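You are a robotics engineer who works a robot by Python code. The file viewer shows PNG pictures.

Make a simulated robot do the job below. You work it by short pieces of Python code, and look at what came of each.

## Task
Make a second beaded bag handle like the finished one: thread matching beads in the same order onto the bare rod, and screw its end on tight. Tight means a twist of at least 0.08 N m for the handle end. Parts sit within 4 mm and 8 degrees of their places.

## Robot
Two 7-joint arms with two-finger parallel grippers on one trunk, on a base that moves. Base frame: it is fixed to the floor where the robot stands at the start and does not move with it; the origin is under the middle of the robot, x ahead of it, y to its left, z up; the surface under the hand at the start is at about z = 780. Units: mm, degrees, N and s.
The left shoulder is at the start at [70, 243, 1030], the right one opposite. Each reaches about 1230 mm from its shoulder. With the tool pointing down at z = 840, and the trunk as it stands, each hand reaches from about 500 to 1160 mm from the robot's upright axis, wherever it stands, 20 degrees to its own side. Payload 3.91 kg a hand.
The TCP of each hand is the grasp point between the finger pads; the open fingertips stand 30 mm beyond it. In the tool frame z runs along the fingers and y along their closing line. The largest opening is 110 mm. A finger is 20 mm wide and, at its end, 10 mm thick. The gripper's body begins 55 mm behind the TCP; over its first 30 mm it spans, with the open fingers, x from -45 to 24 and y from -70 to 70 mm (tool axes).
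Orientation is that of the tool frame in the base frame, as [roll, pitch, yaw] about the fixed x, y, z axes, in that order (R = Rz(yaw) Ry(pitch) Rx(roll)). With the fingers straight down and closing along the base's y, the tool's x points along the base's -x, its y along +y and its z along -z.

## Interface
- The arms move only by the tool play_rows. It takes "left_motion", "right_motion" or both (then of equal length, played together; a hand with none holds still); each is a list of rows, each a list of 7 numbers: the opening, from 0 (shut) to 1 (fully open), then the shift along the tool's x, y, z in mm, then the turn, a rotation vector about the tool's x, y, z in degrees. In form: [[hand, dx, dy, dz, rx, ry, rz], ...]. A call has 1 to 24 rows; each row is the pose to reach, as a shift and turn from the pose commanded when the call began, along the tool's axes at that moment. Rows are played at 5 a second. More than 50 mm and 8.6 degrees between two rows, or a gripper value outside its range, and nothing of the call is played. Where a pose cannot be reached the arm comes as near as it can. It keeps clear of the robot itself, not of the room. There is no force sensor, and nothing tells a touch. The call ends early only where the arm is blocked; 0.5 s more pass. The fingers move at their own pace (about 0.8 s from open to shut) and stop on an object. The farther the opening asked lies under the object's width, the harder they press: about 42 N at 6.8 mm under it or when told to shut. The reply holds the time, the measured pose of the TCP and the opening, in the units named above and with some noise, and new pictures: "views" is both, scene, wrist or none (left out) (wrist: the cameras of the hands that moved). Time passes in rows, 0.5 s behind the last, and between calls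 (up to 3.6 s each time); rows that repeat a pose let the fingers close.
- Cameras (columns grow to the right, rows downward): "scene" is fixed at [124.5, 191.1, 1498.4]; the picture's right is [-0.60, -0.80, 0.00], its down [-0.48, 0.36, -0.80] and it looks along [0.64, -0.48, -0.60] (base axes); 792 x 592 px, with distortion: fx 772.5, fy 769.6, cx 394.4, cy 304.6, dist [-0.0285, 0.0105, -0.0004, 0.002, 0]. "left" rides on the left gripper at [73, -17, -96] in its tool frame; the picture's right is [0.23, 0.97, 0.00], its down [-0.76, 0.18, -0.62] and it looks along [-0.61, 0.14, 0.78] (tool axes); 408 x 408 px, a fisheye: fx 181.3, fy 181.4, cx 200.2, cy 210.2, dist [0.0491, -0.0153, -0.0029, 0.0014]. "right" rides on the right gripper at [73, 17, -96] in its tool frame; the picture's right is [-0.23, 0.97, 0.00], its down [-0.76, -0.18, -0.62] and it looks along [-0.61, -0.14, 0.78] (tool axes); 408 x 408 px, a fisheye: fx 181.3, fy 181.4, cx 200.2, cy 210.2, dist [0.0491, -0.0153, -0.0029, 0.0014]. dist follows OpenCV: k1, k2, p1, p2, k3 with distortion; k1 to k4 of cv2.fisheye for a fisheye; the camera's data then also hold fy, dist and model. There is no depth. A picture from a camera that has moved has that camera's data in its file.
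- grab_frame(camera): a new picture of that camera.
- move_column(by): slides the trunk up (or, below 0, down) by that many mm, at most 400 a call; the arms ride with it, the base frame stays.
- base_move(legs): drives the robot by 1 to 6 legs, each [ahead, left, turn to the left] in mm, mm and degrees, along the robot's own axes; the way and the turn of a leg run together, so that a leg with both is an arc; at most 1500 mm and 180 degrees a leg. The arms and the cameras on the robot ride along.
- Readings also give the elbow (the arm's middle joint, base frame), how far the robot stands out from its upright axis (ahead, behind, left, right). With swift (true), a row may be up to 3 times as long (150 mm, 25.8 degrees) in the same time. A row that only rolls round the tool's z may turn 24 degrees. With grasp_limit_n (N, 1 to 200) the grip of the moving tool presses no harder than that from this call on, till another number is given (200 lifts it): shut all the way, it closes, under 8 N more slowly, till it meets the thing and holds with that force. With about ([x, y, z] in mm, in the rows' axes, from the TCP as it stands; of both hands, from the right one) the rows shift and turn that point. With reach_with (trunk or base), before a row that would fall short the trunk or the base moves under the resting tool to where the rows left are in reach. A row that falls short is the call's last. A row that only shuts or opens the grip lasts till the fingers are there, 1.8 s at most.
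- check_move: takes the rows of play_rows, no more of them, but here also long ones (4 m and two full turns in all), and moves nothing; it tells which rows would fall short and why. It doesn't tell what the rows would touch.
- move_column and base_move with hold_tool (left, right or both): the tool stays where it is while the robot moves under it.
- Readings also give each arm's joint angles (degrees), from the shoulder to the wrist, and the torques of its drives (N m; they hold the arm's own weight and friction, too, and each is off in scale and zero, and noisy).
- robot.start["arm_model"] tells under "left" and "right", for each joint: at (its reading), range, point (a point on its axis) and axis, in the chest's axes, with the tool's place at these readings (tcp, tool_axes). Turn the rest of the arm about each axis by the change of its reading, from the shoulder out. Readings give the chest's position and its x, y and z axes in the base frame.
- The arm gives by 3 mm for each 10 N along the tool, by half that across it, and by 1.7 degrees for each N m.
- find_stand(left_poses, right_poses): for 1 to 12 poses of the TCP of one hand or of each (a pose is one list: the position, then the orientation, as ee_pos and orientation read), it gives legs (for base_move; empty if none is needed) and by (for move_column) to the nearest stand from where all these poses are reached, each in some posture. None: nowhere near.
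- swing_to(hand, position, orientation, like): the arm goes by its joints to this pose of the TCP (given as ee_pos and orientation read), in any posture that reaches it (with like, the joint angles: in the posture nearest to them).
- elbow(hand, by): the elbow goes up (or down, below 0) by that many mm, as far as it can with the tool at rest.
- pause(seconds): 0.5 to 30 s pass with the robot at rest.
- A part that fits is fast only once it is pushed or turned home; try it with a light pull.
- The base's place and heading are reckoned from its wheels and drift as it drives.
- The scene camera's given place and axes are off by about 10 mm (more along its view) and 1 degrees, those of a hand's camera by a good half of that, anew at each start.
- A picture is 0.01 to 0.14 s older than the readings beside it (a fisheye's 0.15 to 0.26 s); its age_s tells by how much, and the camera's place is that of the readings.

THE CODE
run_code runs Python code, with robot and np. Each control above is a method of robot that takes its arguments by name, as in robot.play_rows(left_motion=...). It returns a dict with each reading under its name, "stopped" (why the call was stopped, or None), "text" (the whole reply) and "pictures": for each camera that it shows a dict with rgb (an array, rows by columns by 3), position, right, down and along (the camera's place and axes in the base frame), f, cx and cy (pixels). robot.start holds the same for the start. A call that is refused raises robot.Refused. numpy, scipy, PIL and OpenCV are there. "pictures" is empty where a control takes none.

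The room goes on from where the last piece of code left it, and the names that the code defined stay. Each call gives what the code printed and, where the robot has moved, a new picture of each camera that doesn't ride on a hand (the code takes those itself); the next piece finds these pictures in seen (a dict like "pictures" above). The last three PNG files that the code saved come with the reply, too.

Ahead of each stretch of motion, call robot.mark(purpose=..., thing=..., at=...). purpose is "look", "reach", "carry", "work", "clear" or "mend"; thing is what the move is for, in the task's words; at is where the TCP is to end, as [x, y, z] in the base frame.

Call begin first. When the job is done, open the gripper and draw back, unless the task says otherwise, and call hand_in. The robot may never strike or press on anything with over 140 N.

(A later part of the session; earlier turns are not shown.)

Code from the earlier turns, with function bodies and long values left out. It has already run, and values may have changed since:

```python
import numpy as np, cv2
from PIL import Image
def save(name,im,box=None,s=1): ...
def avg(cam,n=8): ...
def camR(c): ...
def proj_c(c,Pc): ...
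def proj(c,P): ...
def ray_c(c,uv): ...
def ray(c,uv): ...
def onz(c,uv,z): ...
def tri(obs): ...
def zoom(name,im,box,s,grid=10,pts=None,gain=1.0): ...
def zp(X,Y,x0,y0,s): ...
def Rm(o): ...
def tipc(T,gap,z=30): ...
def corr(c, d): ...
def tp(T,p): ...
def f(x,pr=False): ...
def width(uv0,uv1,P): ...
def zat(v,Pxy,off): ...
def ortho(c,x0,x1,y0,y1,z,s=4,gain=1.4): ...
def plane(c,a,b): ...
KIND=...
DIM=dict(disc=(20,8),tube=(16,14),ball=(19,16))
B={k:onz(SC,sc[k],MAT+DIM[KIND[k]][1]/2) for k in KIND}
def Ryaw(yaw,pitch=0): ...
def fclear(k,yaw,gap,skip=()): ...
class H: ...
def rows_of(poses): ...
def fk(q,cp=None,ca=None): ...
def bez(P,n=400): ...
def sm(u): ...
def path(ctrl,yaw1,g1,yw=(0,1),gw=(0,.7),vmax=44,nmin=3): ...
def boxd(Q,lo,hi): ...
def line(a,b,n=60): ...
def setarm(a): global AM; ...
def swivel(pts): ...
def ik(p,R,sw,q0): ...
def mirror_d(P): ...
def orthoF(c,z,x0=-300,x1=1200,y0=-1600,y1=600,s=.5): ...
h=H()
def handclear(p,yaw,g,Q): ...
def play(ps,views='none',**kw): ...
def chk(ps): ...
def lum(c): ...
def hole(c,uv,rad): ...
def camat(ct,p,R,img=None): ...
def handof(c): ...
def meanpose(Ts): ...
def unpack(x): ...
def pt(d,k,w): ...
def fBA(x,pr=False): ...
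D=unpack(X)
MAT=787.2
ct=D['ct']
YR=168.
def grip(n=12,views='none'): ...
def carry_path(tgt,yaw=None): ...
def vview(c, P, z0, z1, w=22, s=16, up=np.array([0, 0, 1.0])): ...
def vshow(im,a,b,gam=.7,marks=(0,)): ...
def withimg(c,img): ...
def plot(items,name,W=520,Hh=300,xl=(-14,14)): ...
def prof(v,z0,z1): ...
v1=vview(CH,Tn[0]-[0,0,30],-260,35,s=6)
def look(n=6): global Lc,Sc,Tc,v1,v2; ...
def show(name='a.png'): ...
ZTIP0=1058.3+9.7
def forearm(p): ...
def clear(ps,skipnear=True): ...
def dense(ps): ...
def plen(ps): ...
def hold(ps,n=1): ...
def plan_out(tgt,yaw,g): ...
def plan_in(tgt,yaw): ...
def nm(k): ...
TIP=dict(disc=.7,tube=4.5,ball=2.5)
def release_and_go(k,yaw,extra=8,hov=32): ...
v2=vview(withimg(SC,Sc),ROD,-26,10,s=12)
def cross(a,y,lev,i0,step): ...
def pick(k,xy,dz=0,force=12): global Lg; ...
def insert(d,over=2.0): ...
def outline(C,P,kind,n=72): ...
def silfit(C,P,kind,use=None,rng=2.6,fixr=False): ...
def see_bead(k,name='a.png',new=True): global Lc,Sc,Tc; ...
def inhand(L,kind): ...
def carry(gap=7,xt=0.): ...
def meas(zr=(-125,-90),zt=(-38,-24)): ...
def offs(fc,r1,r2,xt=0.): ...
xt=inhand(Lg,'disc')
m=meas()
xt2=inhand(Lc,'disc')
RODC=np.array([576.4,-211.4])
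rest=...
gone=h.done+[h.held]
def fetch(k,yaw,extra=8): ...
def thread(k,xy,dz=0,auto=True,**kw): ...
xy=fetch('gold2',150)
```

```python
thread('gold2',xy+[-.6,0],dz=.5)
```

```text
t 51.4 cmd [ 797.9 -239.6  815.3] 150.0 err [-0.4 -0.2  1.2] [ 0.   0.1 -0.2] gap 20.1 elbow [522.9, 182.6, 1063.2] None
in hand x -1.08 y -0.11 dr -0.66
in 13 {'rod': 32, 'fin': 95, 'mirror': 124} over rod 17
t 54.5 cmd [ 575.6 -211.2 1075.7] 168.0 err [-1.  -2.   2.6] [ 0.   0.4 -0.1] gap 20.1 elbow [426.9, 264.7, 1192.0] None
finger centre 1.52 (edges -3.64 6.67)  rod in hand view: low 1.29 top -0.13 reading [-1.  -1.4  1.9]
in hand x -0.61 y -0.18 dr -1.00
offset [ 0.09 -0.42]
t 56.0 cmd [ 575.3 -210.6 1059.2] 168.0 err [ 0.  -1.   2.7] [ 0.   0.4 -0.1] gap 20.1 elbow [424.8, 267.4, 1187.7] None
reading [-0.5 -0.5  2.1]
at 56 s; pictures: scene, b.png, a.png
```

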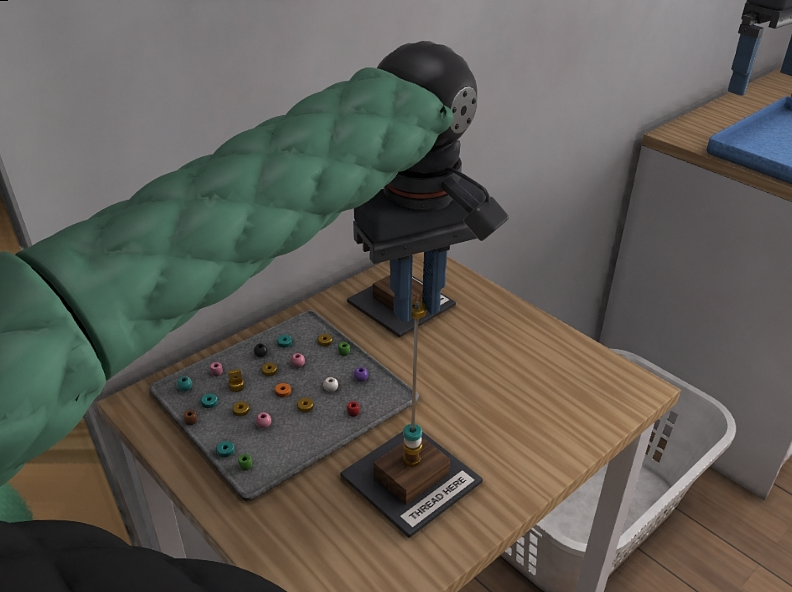

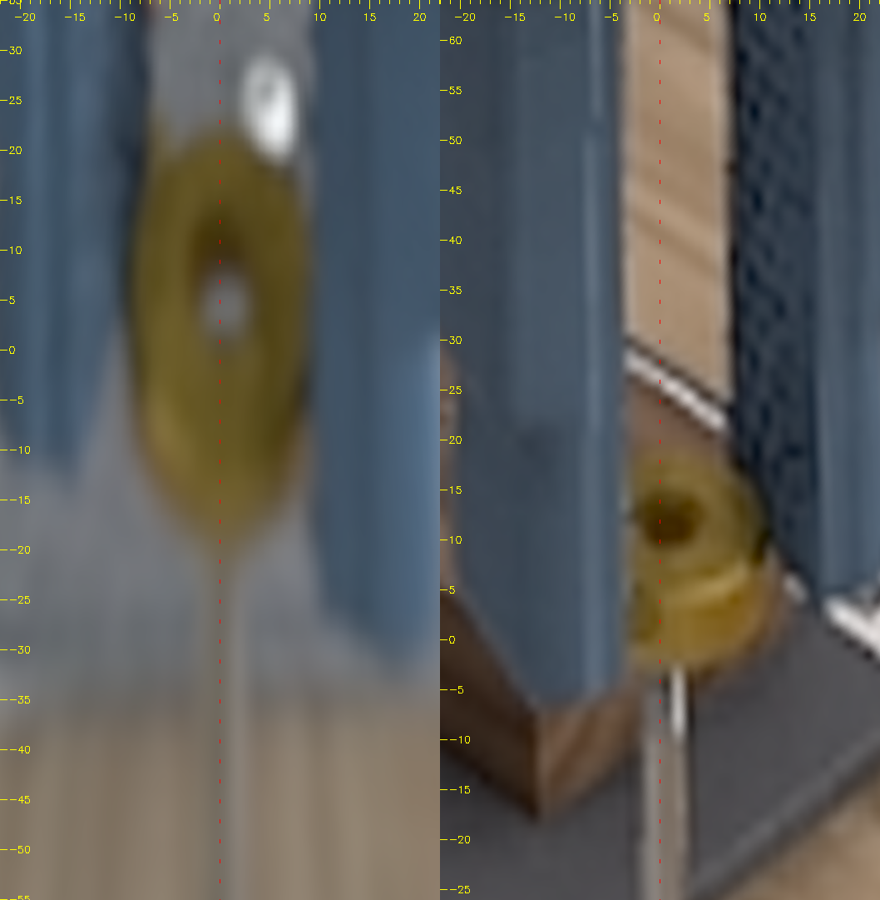

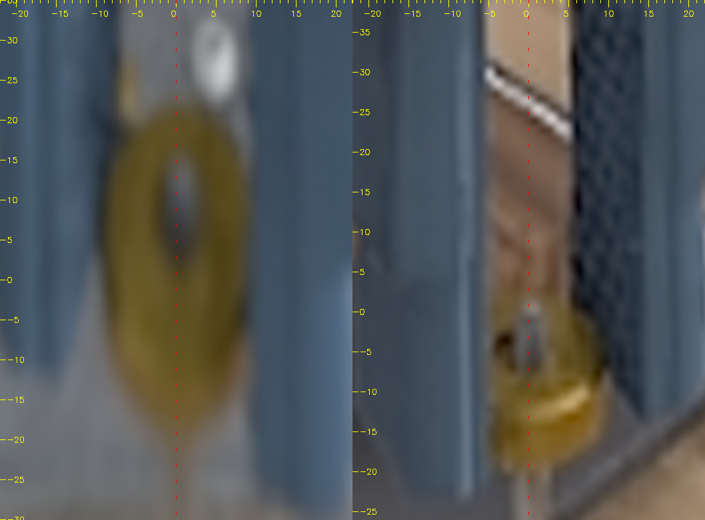

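```python
def see_bead(k,name='c.png',new=True):
    global Lc,Sc,Tc
    if new:
        Lc=avg('left',6); Sc=avg('scene',4); Tc=meanpose([(np.array(h.r['left_ee_pos']),Rm(h.r['left_orientation'])),handof(Lc)])
        h.views.append((h.p.copy(),h.yaw,h.g,Tc,Lc,Sc))
    C=camat(ct,h.p-h.off,Tc[1],Lc); zh=D['zh'][KIND[k]]; P=np.r_[B[k][:2],zh]; u0=proj(C,P+[-.7,-1.3,0])
    u=hole(Lc,u0,3.2*181/np.linalg.norm(P-C['position'])); Q=onz(C,u,zh)
    P2,dr,E=silfit(C,np.r_[B[k][:2]+[-.7,-1.3],B[k][2]],KIND[k])
    h.dis=np.linalg.norm((Q-P2)[:2]); h.zerr=(Tc[0]-h.p+h.off)[2]
    print(k,'shift by hole',(Q-P)[:2].round(1),'by outline',(P2-P)[:2].round(1),'dr %.2f'%dr,'reading err',(Tc[0]-h.p+h.off).round(1))
    a=zoom(None,Lc['rgb'],(140,110,265,225),5,grid=20,gain=1.5,pts=[u]+list(E[::2])); b=zoom(None,Sc['rgb'],(385,290,447,475),575/185,grid=0,gain=1.5)
    Image.fromarray(np.hstack([a,b[:a.shape[0]]])).save(name)
    w=0 if k=='black' else .5
    return (1-w)*P2[:2]+w*Q[:2]+h.off[:2]
def thread(k,xy,dz=None,auto=True,**kw):
    assert np.linalg.norm(xy-h.p[:2])<5
    if dz is None: dz=float(np.clip(-.5*h.zerr,0,1.2))
    pick(k,xy,dz=dz); xt=inhand(Lg,KIND[k]); assert abs(xt)<3.5
    carry(xt=xt*.8); m=meas(**kw); Image.open('a.png').resize((704,720)).save('b.png'); xt2=inhand(Lc,KIND[k]); d=offs(*m,xt*.8); print('offset',d.round(2))
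    d=d-[-.2,.3]
    if auto and np.linalg.norm(d)<2.5 and abs(xt2-xt)<1.5: insert(.55*d,over=1.5)
    else: print('NOT inserted')
def cycle(k,yaw,extra=8,**kw):
    xy=fetch(k,yaw,extra); assert h.dis<1.6,'hole and outline disagree'; thread(k,xy,**kw)
cycle('pink1',168)
```

```text
t 56.8 cmd [ 575.3 -210.6 1059.2] 168.0 err [ 0.1 -1.2  2.6] [ 0.1 -0.  -0.1] gap 29.2 elbow [429.3, 265.5, 1189.8] None
out 12 {'rod': 41, 'fin': 116, 'mirror': 105} over rod 12
t 59.8 cmd [ 828.1 -208.2  846.1] 168.0 err [-1.7 -0.3  0.9] [-0.2  0.  -0.1] gap 29.2 elbow [517.9, 188.6, 1079.4] None
pink1 shift by hole [ 1.  -1.9] by outline [ 1.  -1.3] dr 0.27 reading err [-0.6  1.7 -2.3]
t 61.6 cmd [ 829.1 -209.8  817.7] 168.0 err [-2.4 -0.3  1.8] [-0.1 -0.1 -0.1] gap 19.0 elbow [517.6, 186.4, 1068.0] None
in hand x 1.55 y -0.53 dr -0.40
in 13 {'rod': 38, 'fin': 114, 'mirror': 103} over rod 11
t 64.6 cmd [ 577.6 -211.7 1077.5] 168.0 err [-0.9 -1.2  2.3] [ 0.   0.3 -0.2] gap 19.0 elbow [428.7, 261.4, 1194.2] None
finger centre 0.31 (edges -4.27 4.90)  rod in hand view: low 0.74 top -0.46 reading [-0.7 -1.5  2.4]
in hand x 1.63 y -0.40 dr -0.85
offset [ 0.3 -0.3]
t 66.6 cmd [ 577.3 -211.3 1053. ] 168.0 err [0.7 0.2 2.9] [ 0.   0.4 -0.2] gap 19.0 elbow [431.3, 264.9, 1183.4] None
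reading [ 0.2 -0.5  2.7]
at 67 s; pictures: scene, c.png, b.png, a.png
```

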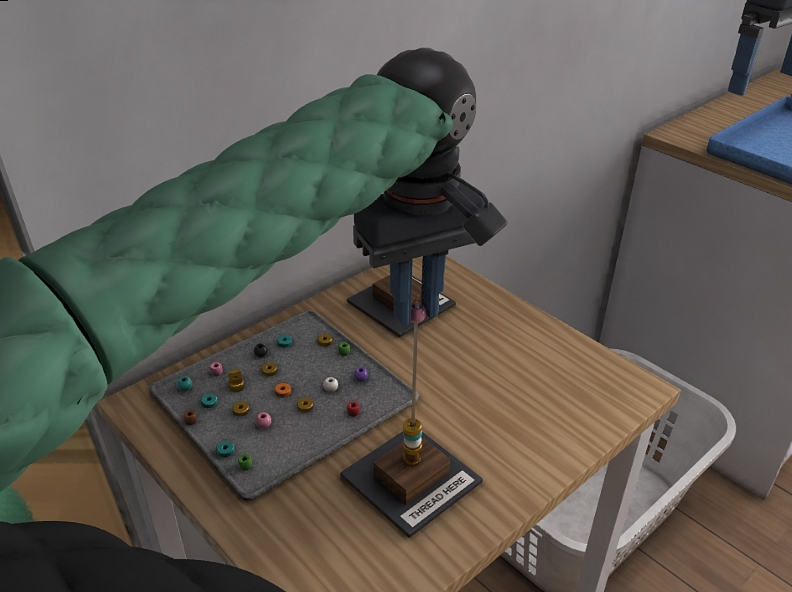

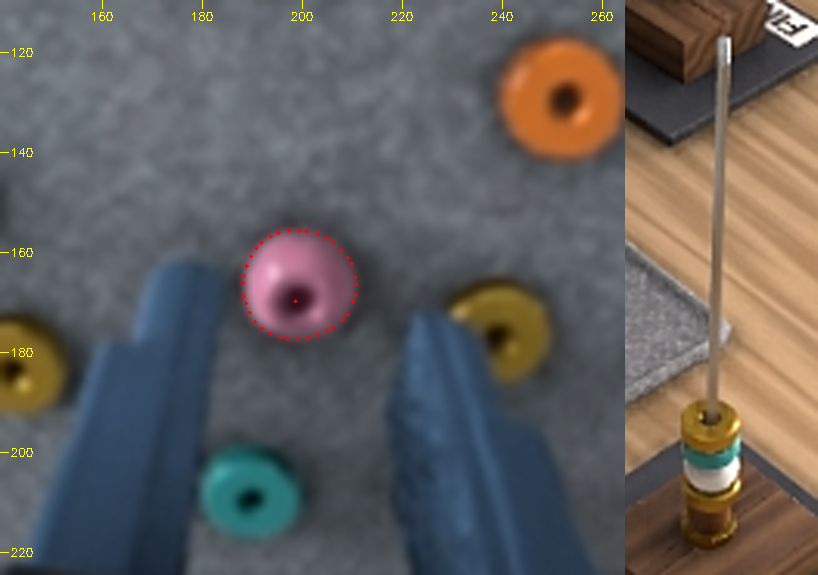

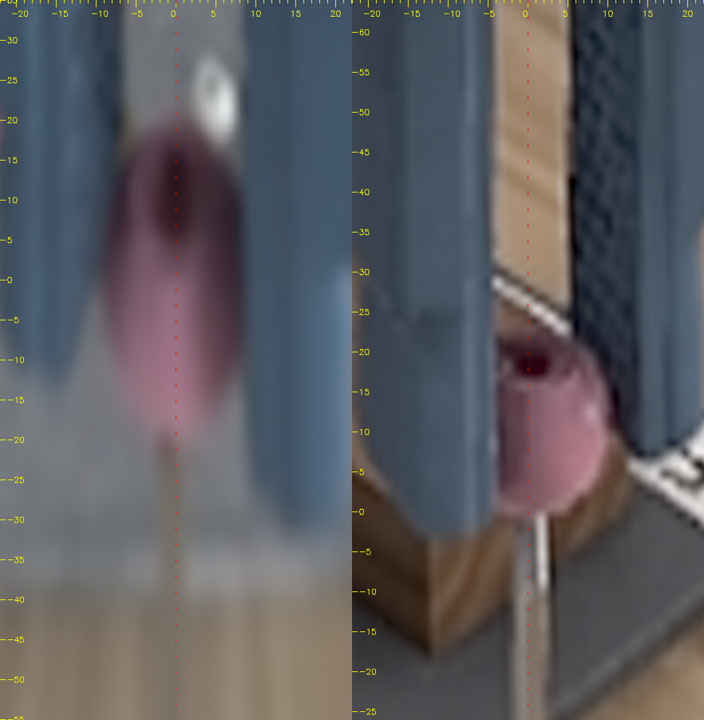

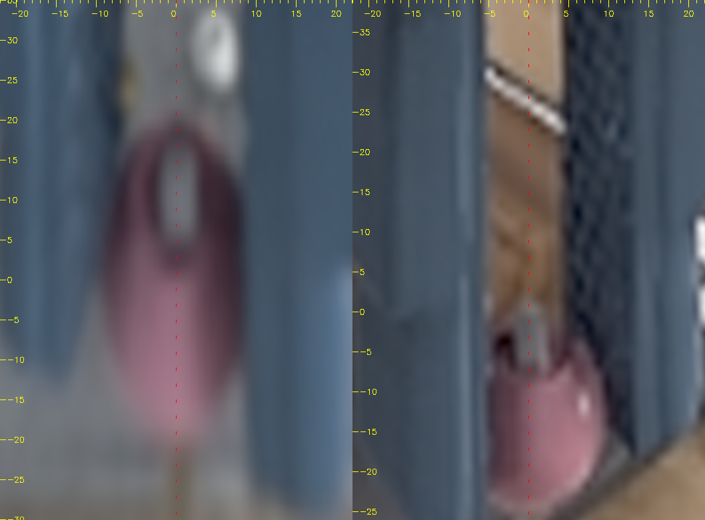

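```python
def wall_clear(ps):
    m=1e9
    for p,y,g in ps:
        K=np.array([[x,yy,-70] for x in(-45,24) for yy in(-70,70)]+[[110,-19,-100]])@Ryaw(y).T+p
        m=min(m,(928+.087*(51-K[:,1])-K[:,0]).min(),928+.087*(51-p[1])-p[0]-52)
    return round(m)
_clear=clear
def clear(ps):
    o=_clear(ps); o['wall']=wall_clear(ps); return o
import types
_sb=see_bead
def see_bead(k,name='c.png',new=True):
    xy=_sb(k,name,new); return xy+(-.42*.7*h.zerr)*h.R[:2,0]
cycle('teal1',183)
```

```text
t 67.2 cmd [ 577.3 -211.3 1053. ] 168.0 err [0.2 0.3 2.7] [-0.1  0.4 -0.2] gap 27.7 elbow [431.3, 264.9, 1183.4] None
out 13 {'rod': 41, 'fin': 113, 'mirror': 90, 'wall': 21} over rod 9
t 70.2 cmd [ 878.4 -217.3  846.1] 183.0 err [-1.3  0.8  0.5] [-0.1 -0.   0.2] gap 27.7 elbow [538.4, 159.3, 1080.2] None
teal1 shift by hole [ 0.6 -2. ] by outline [ 1.  -1.9] dr -0.37 reading err [ 0.6  2.4 -2. ]
t 72.2 cmd [ 878.6 -219.2  815.8] 183.0 err [-2.1 -0.4  2.4] [-0.2  0.2  0. ] gap 20.1 elbow [539.0, 153.1, 1071.1] None
in hand x -0.66 y -0.38 dr -0.65
in 14 {'rod': 39, 'fin': 111, 'mirror': 90, 'wall': 21} over rod 17
t 75.7 cmd [ 575.9 -211.3 1075.7] 168.0 err [-1.5 -1.2  1.7] [ 0.   0.1 -0.2] gap 20.1 elbow [425.7, 260.2, 1193.5] None
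finger centre 0.70 (edges -4.51 5.91)  rod in hand view: low 1.37 top 0.71 reading [-1.  -1.   2.1]
in hand x -0.32 y -0.48 dr -1.06
offset [0.33 0.24]
t 77.3 cmd [ 575.6 -211.3 1059.2] 168.0 err [-1.3 -0.5  2.6] [ 0.   0.1 -0.2] gap 20.1 elbow [428.4, 266.7, 1185.0] None
reading [-0.9  0.4  2.5]
at 77 s; pictures: scene, c.png, b.png, a.png
```

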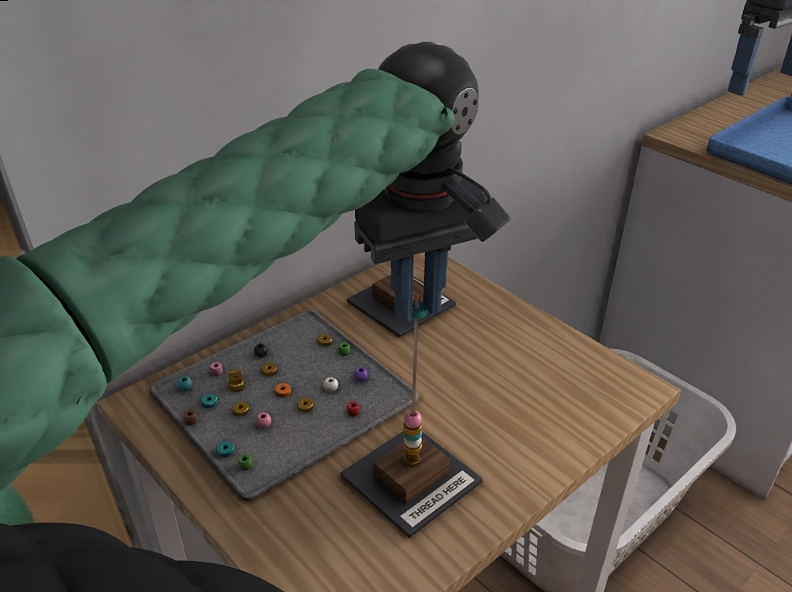

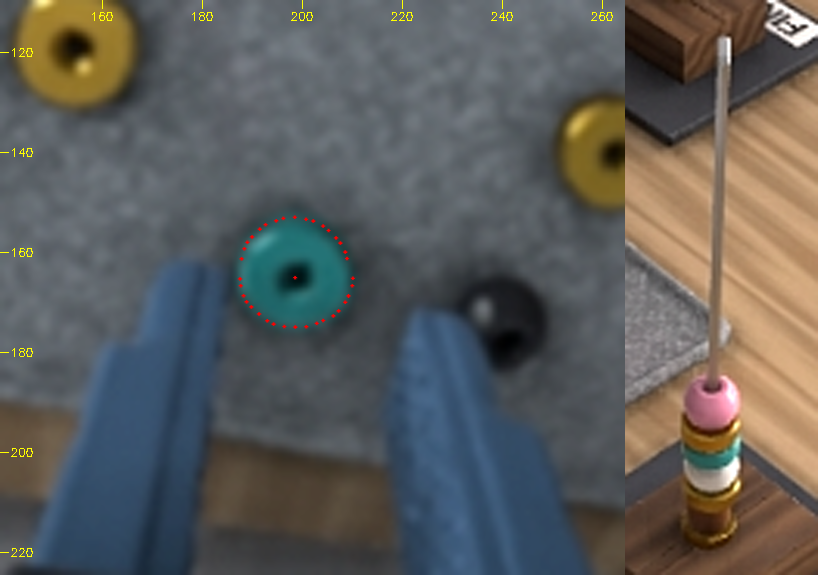

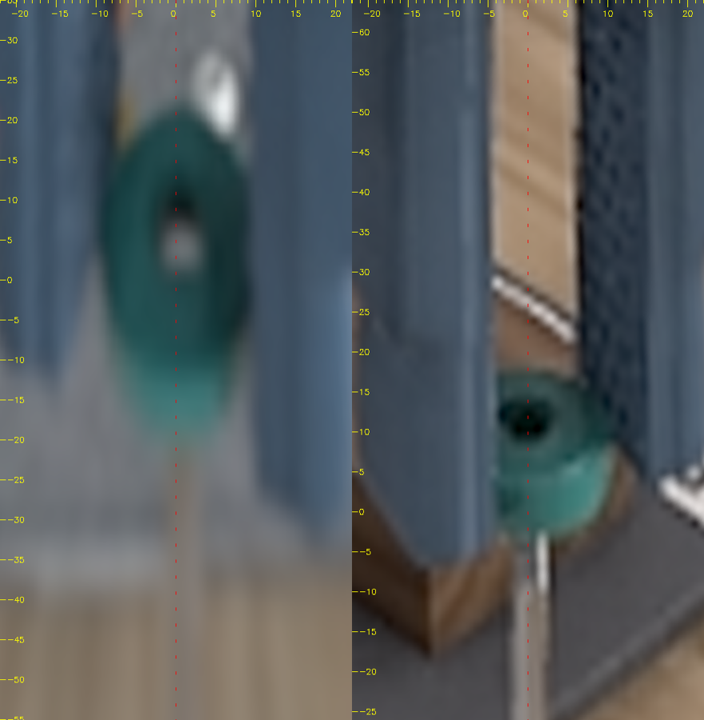

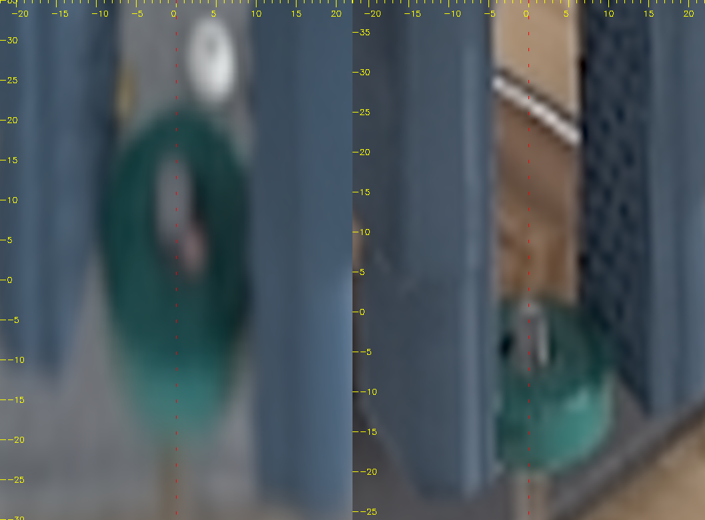

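```python
cycle('green2',183,extra=6)
```

```text
t 77.9 cmd [ 575.6 -211.3 1059.2] 168.0 err [-1.1 -0.9  2.5] [ 0.   0.2 -0.2] gap 29.2 elbow [428.4, 266.7, 1185.0] None
out 12 {'rod': 25, 'fin': 243, 'mirror': 78, 'wall': 174} over rod 11
t 81.5 cmd [708.1 -62.6 846.1] 183.0 err [-1.8 -0.6  3.8] [-0.3 -0.1  0.3] gap 21.9 elbow [384.6, 327.0, 1075.6] None
green2 shift by hole [ 0.2 -1.2] by outline [ 0.4 -1. ] dr -0.63 reading err [-0.5  0.8  0.1]
t 83.7 cmd [708.4 -63.7 818.6] 183.0 err [-1.9 -0.8  1.6] [-0.3  0.2 -0.3] gap 15.2 elbow [387.6, 325.5, 1066.9] None
in hand x 1.89 y -0.36 dr -1.29
in 12 {'rod': 28, 'fin': 260, 'mirror': 78, 'wall': 178} over rod 17
t 86.8 cmd [ 577.9 -211.7 1079.5] 168.0 err [-1.1 -1.2  2.1] [ 0.1 -0.1 -0.1] gap 15.2 elbow [429.2, 262.1, 1194.6] None
finger centre 0.21 (edges -2.83 3.24)  rod in hand view: low -0.12 top -1.00 reading [-1.4 -1.2  2.4]
in hand x 1.81 y -0.50 dr -1.25
offset [ 0.95 -0.86]
t 88.6 cmd [ 577.2 -211.1 1057. ] 168.0 err [-0.7 -1.9  2.4] [ 0.1 -0.1 -0.1] gap 15.2 elbow [431.4, 265.9, 1181.1] None
reading [-0.8 -1.6  2.4]
at 89 s; pictures: scene, c.png, b.png, a.png
```

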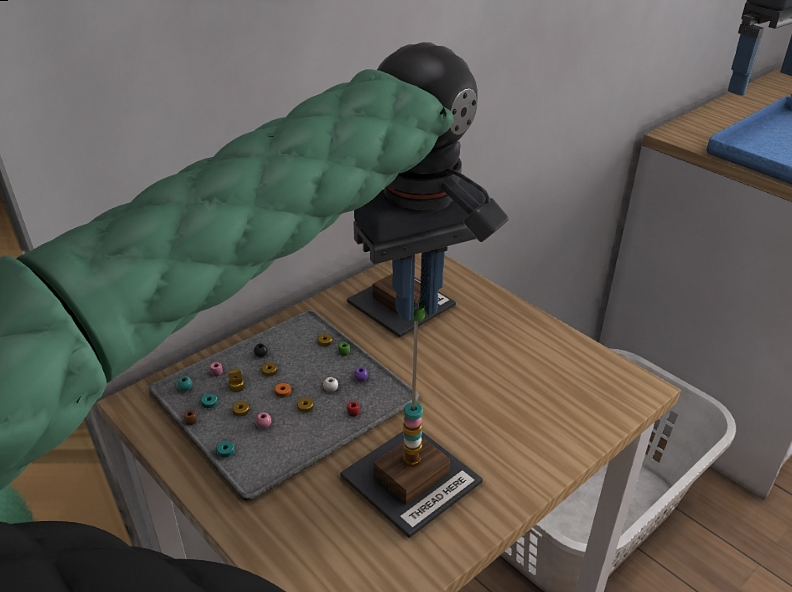

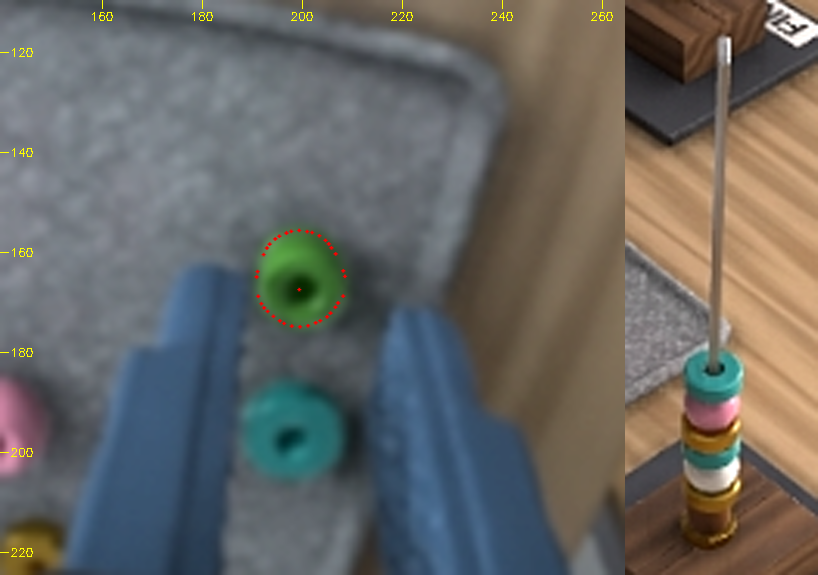

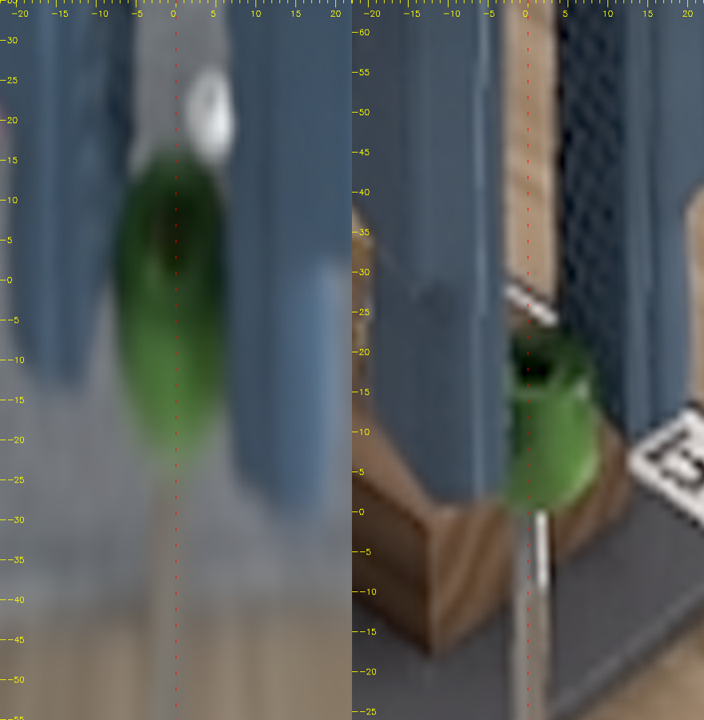

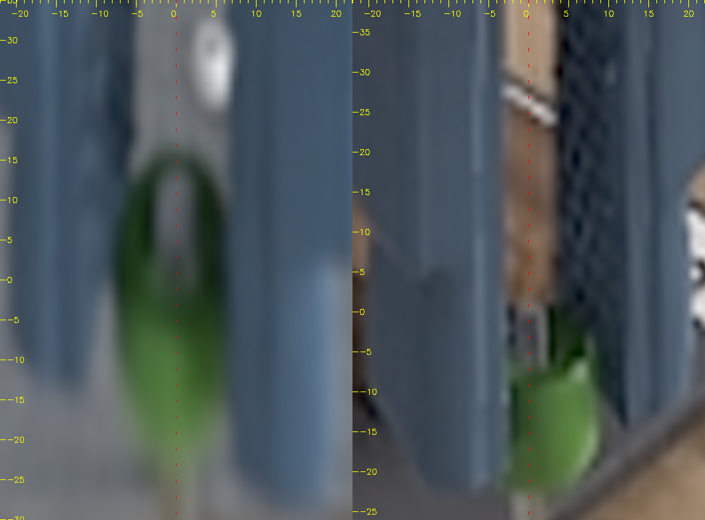

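```python
cycle('gold3',168)
```

```text
t 89.2 cmd [ 577.2 -211.1 1057. ] 168.0 err [-1.1 -1.8  2.2] [-0.   0.  -0.1] gap 25.1 elbow [431.4, 265.9, 1181.1] None
out 13 {'rod': 35, 'fin': 151, 'mirror': 87, 'wall': 45} over rod 9
t 92.6 cmd [ 838.5 -169.5  846.1] 168.0 err [-1.4 -0.3  2.2] [ 0.   0.4 -0.1] gap 29.2 elbow [503.5, 210.2, 1075.6] None
gold3 shift by hole [ 0.5 -0.2] by outline [ 1.1 -0.1] dr -0.53 reading err [-0.8  0.8 -0.7]
t 94.5 cmd [ 839.  -169.7  815.1] 168.0 err [-1.1 -1.1  1.5] [-0.1  0.3  0. ] gap 20.3 elbow [506.3, 210.0, 1064.8] None
in hand x 0.73 y -0.16 dr -0.87
in 13 {'rod': 37, 'fin': 151, 'mirror': 85, 'wall': 45} over rod 11
t 97.6 cmd [ 577.  -211.5 1075.7] 168.0 err [-1.3 -2.5  3.2] [0.  0.  0.1] gap 20.0 elbow [428.8, 261.6, 1191.7] None
finger centre 0.80 (edges -4.46 6.06)  rod in hand view: low 0.35 top -0.66 reading [-0.5 -1.8  3.3]
in hand x 1.13 y -0.31 dr -1.01
offset [ 0.53 -0.72]
t 99.5 cmd [ 576.6 -211.  1059.2] 168.0 err [-0.3 -1.   3.6] [0.  0.  0.1] gap 20.0 elbow [430.5, 264.9, 1184.3] None
reading [-0.2 -1.2  3.4]
at 100 s; pictures: scene, c.png, b.png, a.png
```

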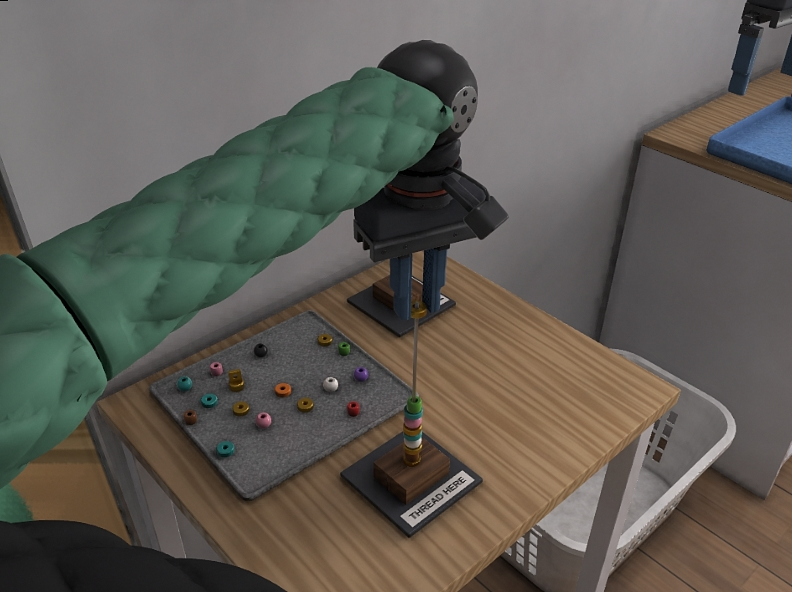

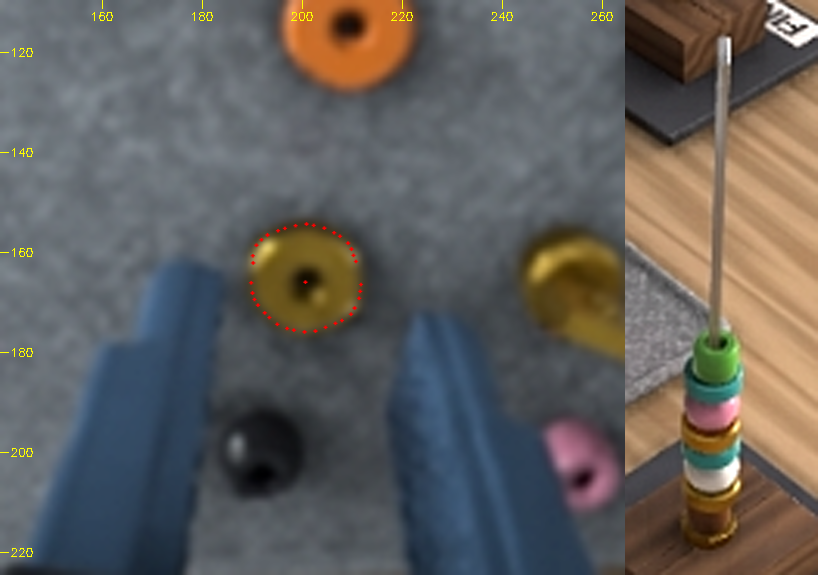

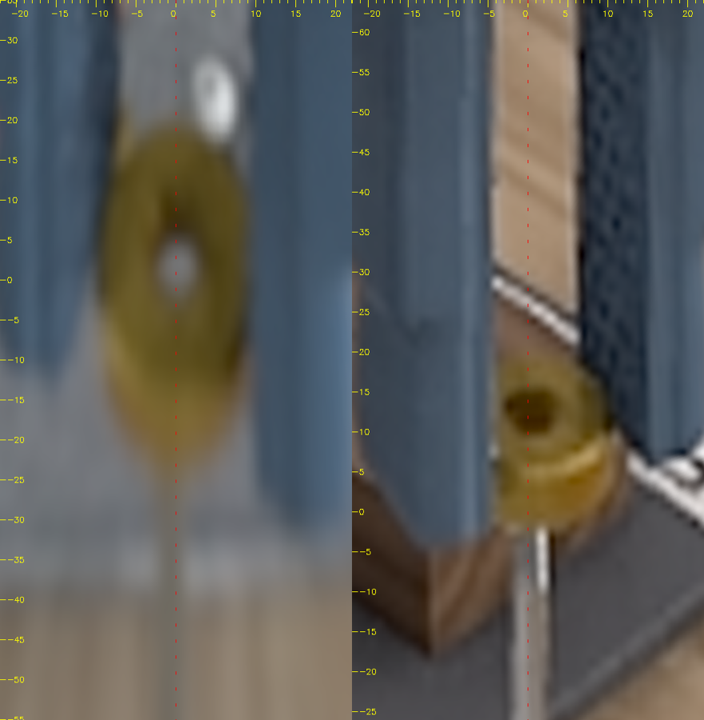

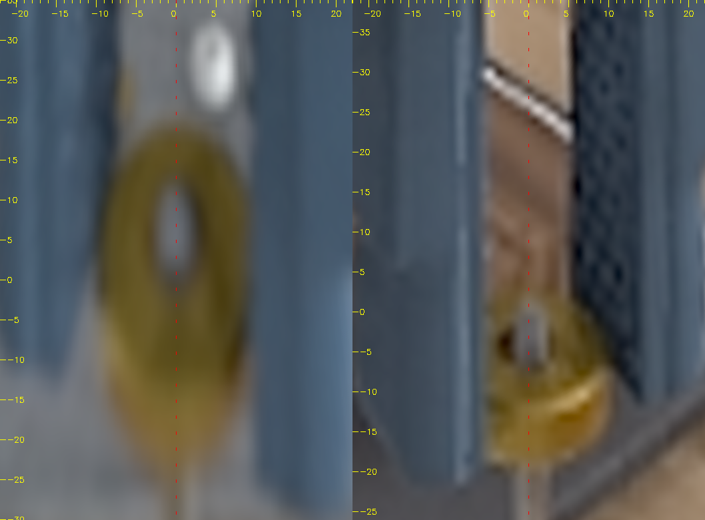

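```python
xy=fetch('black',183)
```

```text
t 100.3 cmd [ 576.6 -211.  1059.2] 168.0 err [ 0.  -1.4  3.3] [-0.1  0.1  0.1] gap 29.0 elbow [429.6, 265.7, 1184.2] None
out 13 {'rod': 42, 'fin': 144, 'mirror': 76, 'wall': 20} over rod 12
t 103.2 cmd [ 876.  -177.4  846.1] 183.0 err [-0.3 -0.3  2.3] [-0.1 -0.1  0.1] gap 27.8 elbow [520.9, 182.9, 1081.2] None
black shift by hole [ 0.2 -1.7] by outline [ 0.4 -1.3] dr -1.21 reading err [ 0.5  0.7 -1.5]
at 103 s; pictures: scene, c.png
```

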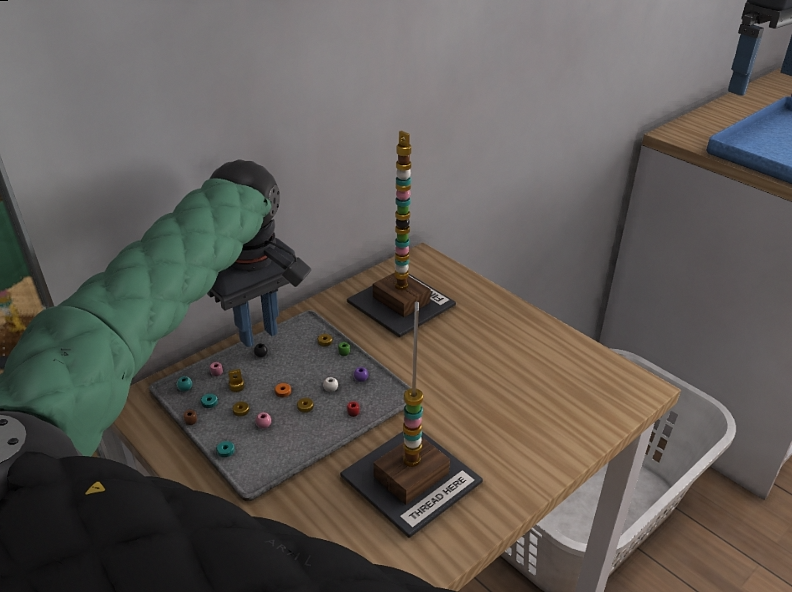

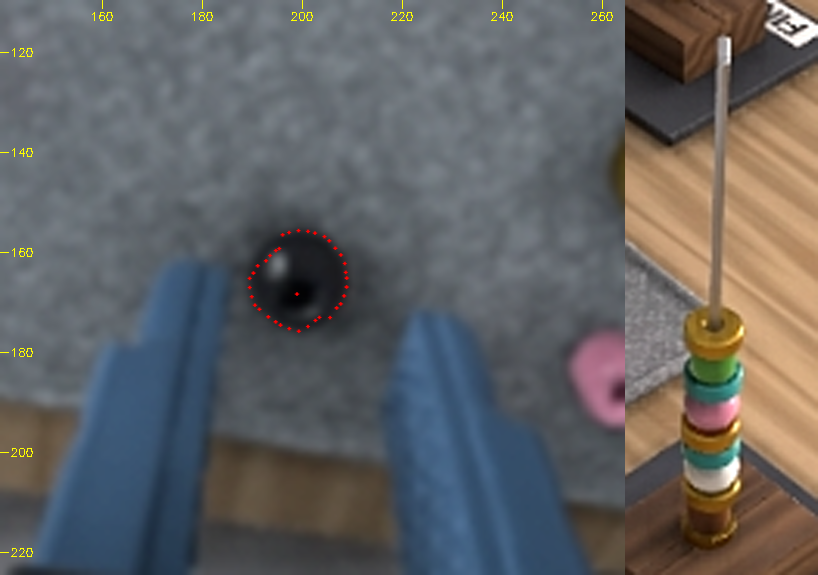

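```python
thread('black',xy,zr=(-92,-80))
```

```text
t 105.0 cmd [ 876.  -178.7  817.3] 183.0 err [-1.3  0.1  4.5] [-0.4 -0.   0.1] gap 19.0 elbow [523.0, 180.4, 1064.7] None
in hand x -0.45 y -0.41 dr -1.61
in 14 {'rod': 38, 'fin': 144, 'mirror': 75, 'wall': 20} over rod 17
t 109.1 cmd [ 576.  -211.3 1077.5] 168.0 err [-0.9 -0.8  2.4] [-0.1  0.5  0. ] gap 19.0 elbow [426.8, 264.3, 1194.1] None
finger centre 1.08 (edges -3.54 5.71)  rod in hand view: low 0.77 top -0.19 reading [-0.7 -0.4  2.4]
in hand x -0.65 y -0.21 dr -1.41
offset [ 0.5 -0.5]
t 111.0 cmd [ 575.7 -210.9 1053. ] 168.0 err [-0.6 -0.6  2.7] [-0.1  0.5 -0.1] gap 19.0 elbow [429.4, 263.9, 1182.8] None
reading [-0.6 -0.9  2.7]
at 111 s; pictures: scene, b.png, a.png
```

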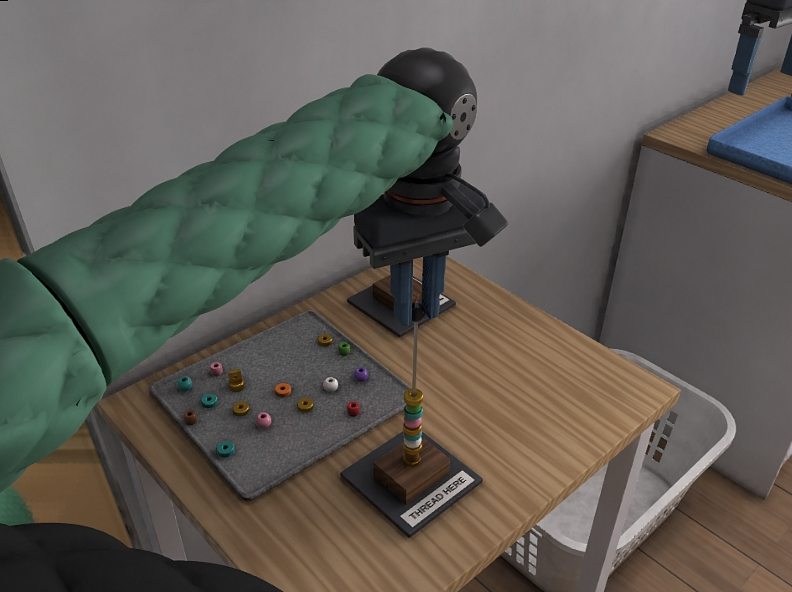

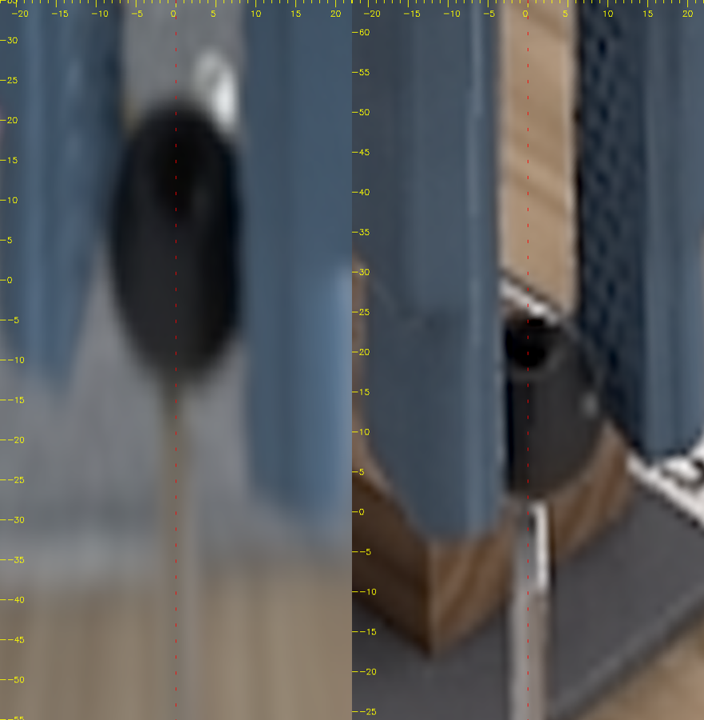

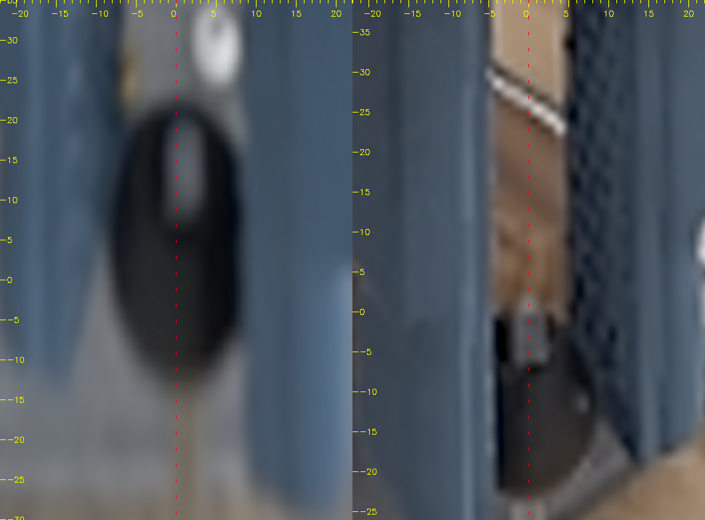

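```python
def offs(fc,r1,r2,xt=0.):
    l1,l2=v1[3][:2],v2[3][:2]
    rl=.65*r2+.35*(r1-.9) if abs(r1-.9-r2)<.8 else r2
    return np.linalg.solve(np.array([l1,l2]),[.3-rl,fc-.85])+xt*h.R[:2,0]
def thread(k,xy,dz=None,auto=True,**kw):
    assert np.linalg.norm(xy-h.p[:2])<5
    if dz is None: dz=float(np.clip(-.5*h.zerr,0,1.2))
    pick(k,xy,dz=dz); xt=inhand(Lg,KIND[k]); assert abs(xt)<3.5
    carry(xt=xt*.8); m=meas(**kw); Image.open('a.png').resize((704,720)).save('b.png'); xt2=inhand(Lc,KIND[k]); d=offs(*m,xt*.8); print('offset',d.round(2))
    if auto and np.linalg.norm(d)<2.2 and abs(xt2-xt)<1.5: insert(.5*d,over=1.5)
    else: print('NOT inserted')
cycle('gold5',168,zr=(-84,-76))
```

```text
t 111.6 cmd [ 575.7 -210.9 1053. ] 168.0 err [-2.4  0.8  1.5] [ 0.1 -0.  -0.1] gap 27.8 elbow [427.4, 265.2, 1182.7] None
out 11 {'rod': 22, 'fin': 169, 'mirror': 132, 'wall': 133} over rod 10
t 114.5 cmd [ 750.7 -172.1  846.1] 168.0 err [-2.2 -0.7  1. ] [0.1 0.  0. ] gap 27.8 elbow [470.5, 248.6, 1073.7] None
gold5 shift by hole [ 0.5 -1.5] by outline [ 1.1 -1.4] dr -0.55 reading err [-1.4  1.1 -1.8]
t 116.4 cmd [ 751.  -173.5  815.7] 168.0 err [-1.2 -0.5  3.1] [-0.1  0.4 -0.1] gap 19.9 elbow [477.2, 246.9, 1064.5] None
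in hand x 0.28 y -0.36 dr -0.73
in 12 {'rod': 22, 'fin': 168, 'mirror': 131, 'wall': 133} over rod 17
t 119.3 cmd [ 576.6 -211.4 1075.7] 168.0 err [-0.8  0.1  3.2] [-0.1  0.4  0. ] gap 19.9 elbow [425.6, 261.1, 1194.2] None
finger centre 0.57 (edges -4.52 5.67)  rod in hand view: low 1.21 top 0.36 reading [-1.1  0.   2.7]
in hand x 0.68 y -0.45 dr -1.13
offset [0.15 0.1 ]
t 121.0 cmd [ 576.5 -211.5 1059.2] 168.0 err [ 0.2 -1.   3. ] [-0.2  0.4  0.1] gap 19.9 elbow [429.2, 263.5, 1186.5] None
reading [ 0.6 -1.   3.1]
at 121 s; pictures: scene, c.png, b.png, a.png
```

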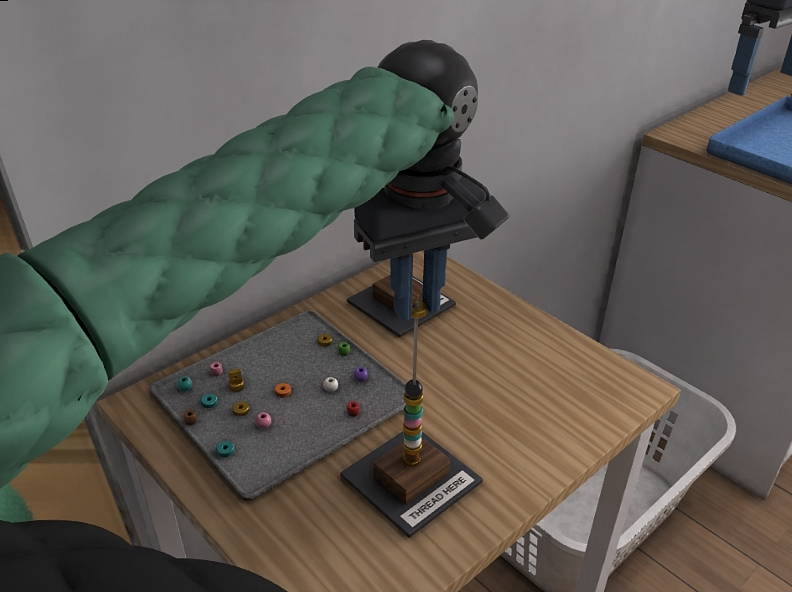

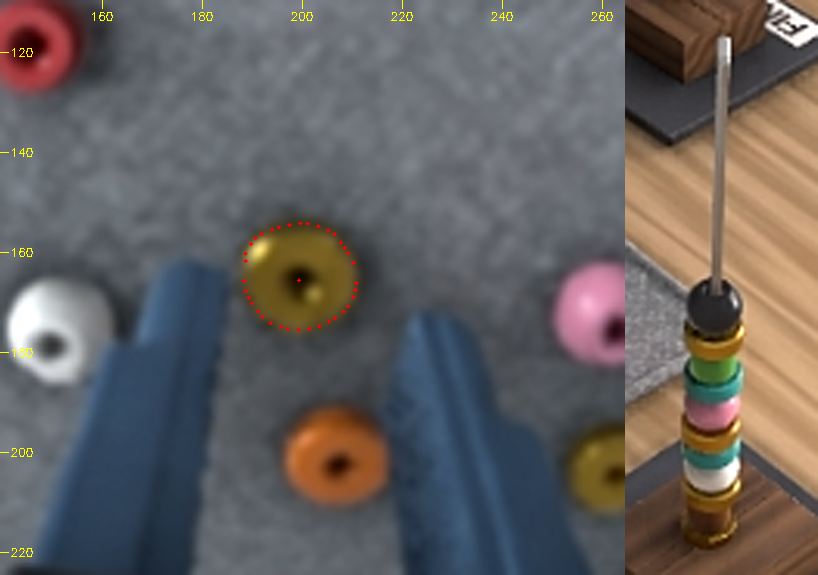

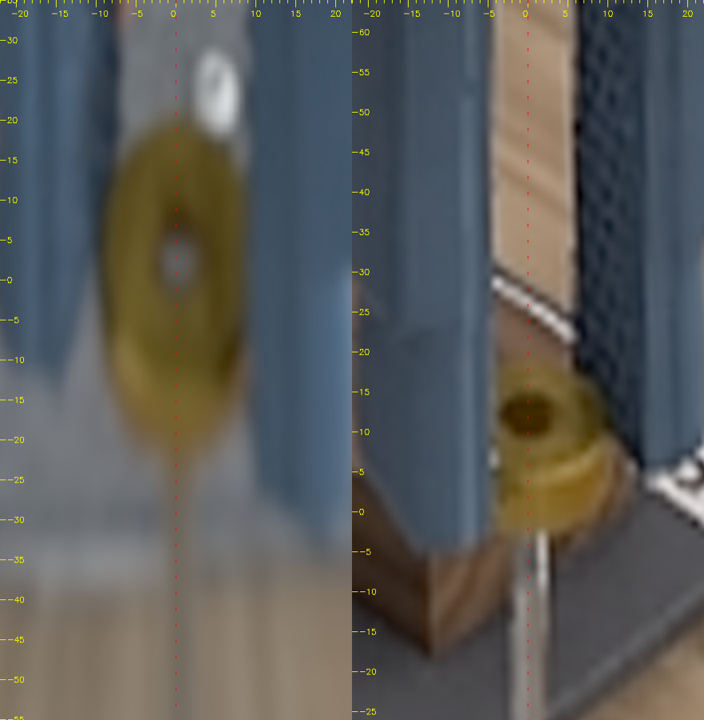

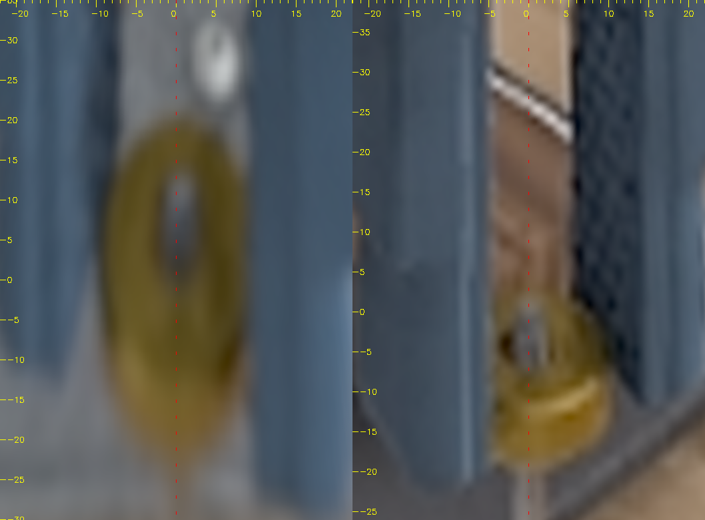

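```python
xy=fetch('green1',94,extra=6)
C=camat(ct,h.p-h.off,Tc[1],Lc)
Image.fromarray(ortho(C,775,865,-305,-240,MAT+4,s=8,gain=1.5)).save('b.png'); print(xy-h.off[:2])
```

```text
t 121.6 cmd [ 576.5 -211.5 1059.2] 168.0 err [-0.3 -0.8  1.7] [ 0.1 -0.  -0.1] gap 28.8 elbow [426.7, 263.6, 1183.2] None
out 12 {'rod': 42, 'fin': 86, 'mirror': 128, 'wall': 73} over rod 12
t 124.6 cmd [ 811.5 -273.6  846.1] 94.0 err [-1.  -0.7  1.3] [ 0.1  0.1 -0.2] gap 22.8 elbow [541.0, 154.0, 1059.0] None
green1 shift by hole [ 1.2 -0.8] by outline [ 1.4 -1.6] dr -0.75 reading err [-0.   0.7 -1.4]
[ 811.65375279 -275.62648586]
at 125 s; pictures: scene, c.png, b.png
```

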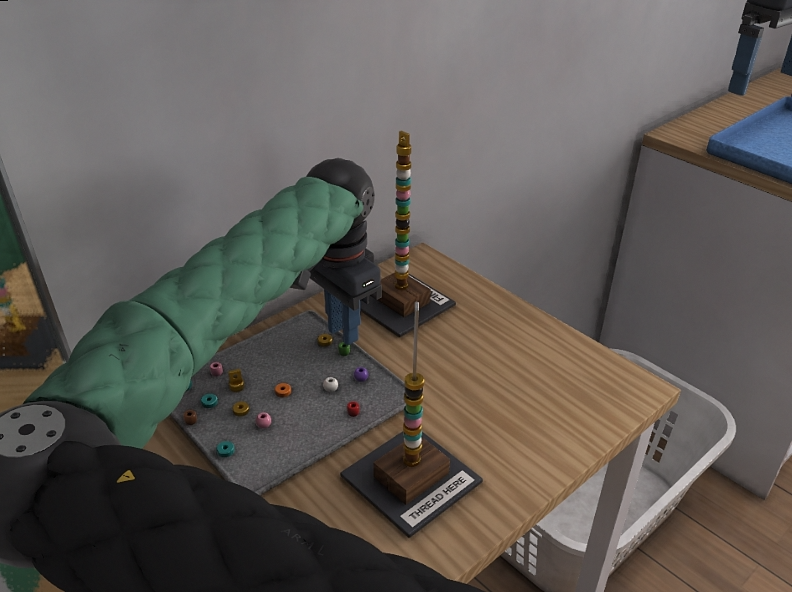

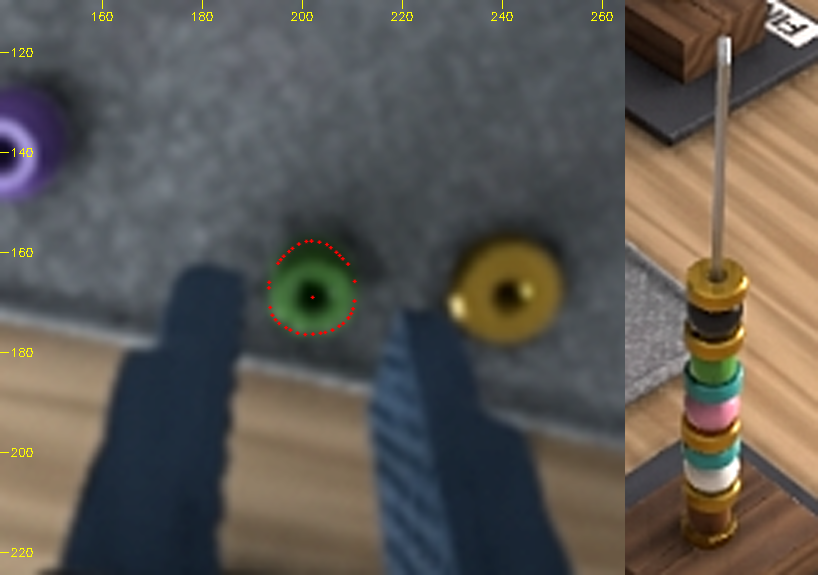

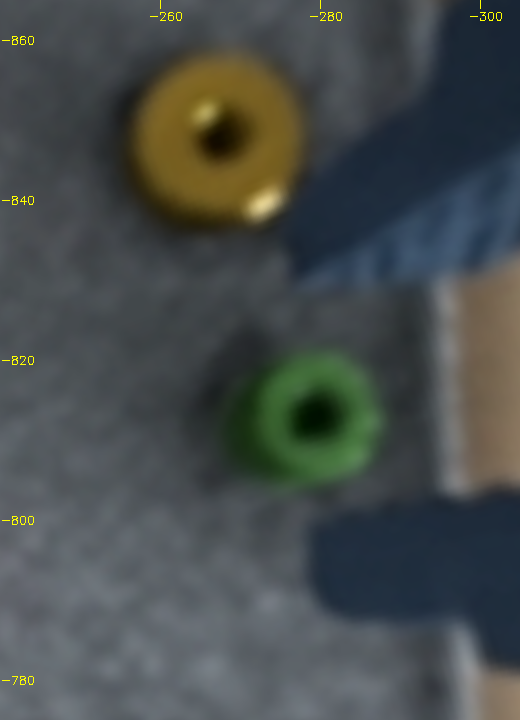

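```python
thread('green1',xy,zr=(-82,-76))
```

```text
t 126.7 cmd [ 812.8 -274.4  819.3] 94.0 err [-1.  -0.3  2.5] [ 0.1  0.1 -0.2] gap 15.3 elbow [542.9, 151.5, 1047.9] None
in hand x -0.92 y -0.36 dr -1.23
in 13 {'rod': 37, 'fin': 85, 'mirror': 126, 'wall': 73} over rod 18
t 129.8 cmd [ 575.7 -211.2 1079.5] 168.0 err [-0.9  0.9  2.8] [ 0.2  0.  -0. ] gap 15.3 elbow [425.7, 264.3, 1194.7] None
finger centre 0.82 (edges -2.16 3.80)  rod in hand view: low 0.30 top 0.64 reading [-1.4  0.5  2.6]
in hand x 0.24 y -0.43 dr -1.24
offset [0.37 0.18]
t 131.5 cmd [ 575.5 -211.3 1057. ] 168.0 err [-0.2 -0.5  1. ] [ 0.3  0.  -0. ] gap 15.3 elbow [426.2, 266.3, 1182.4] None
reading [-0.8  0.3  1.7]
at 132 s; pictures: scene, b.png, a.png
```

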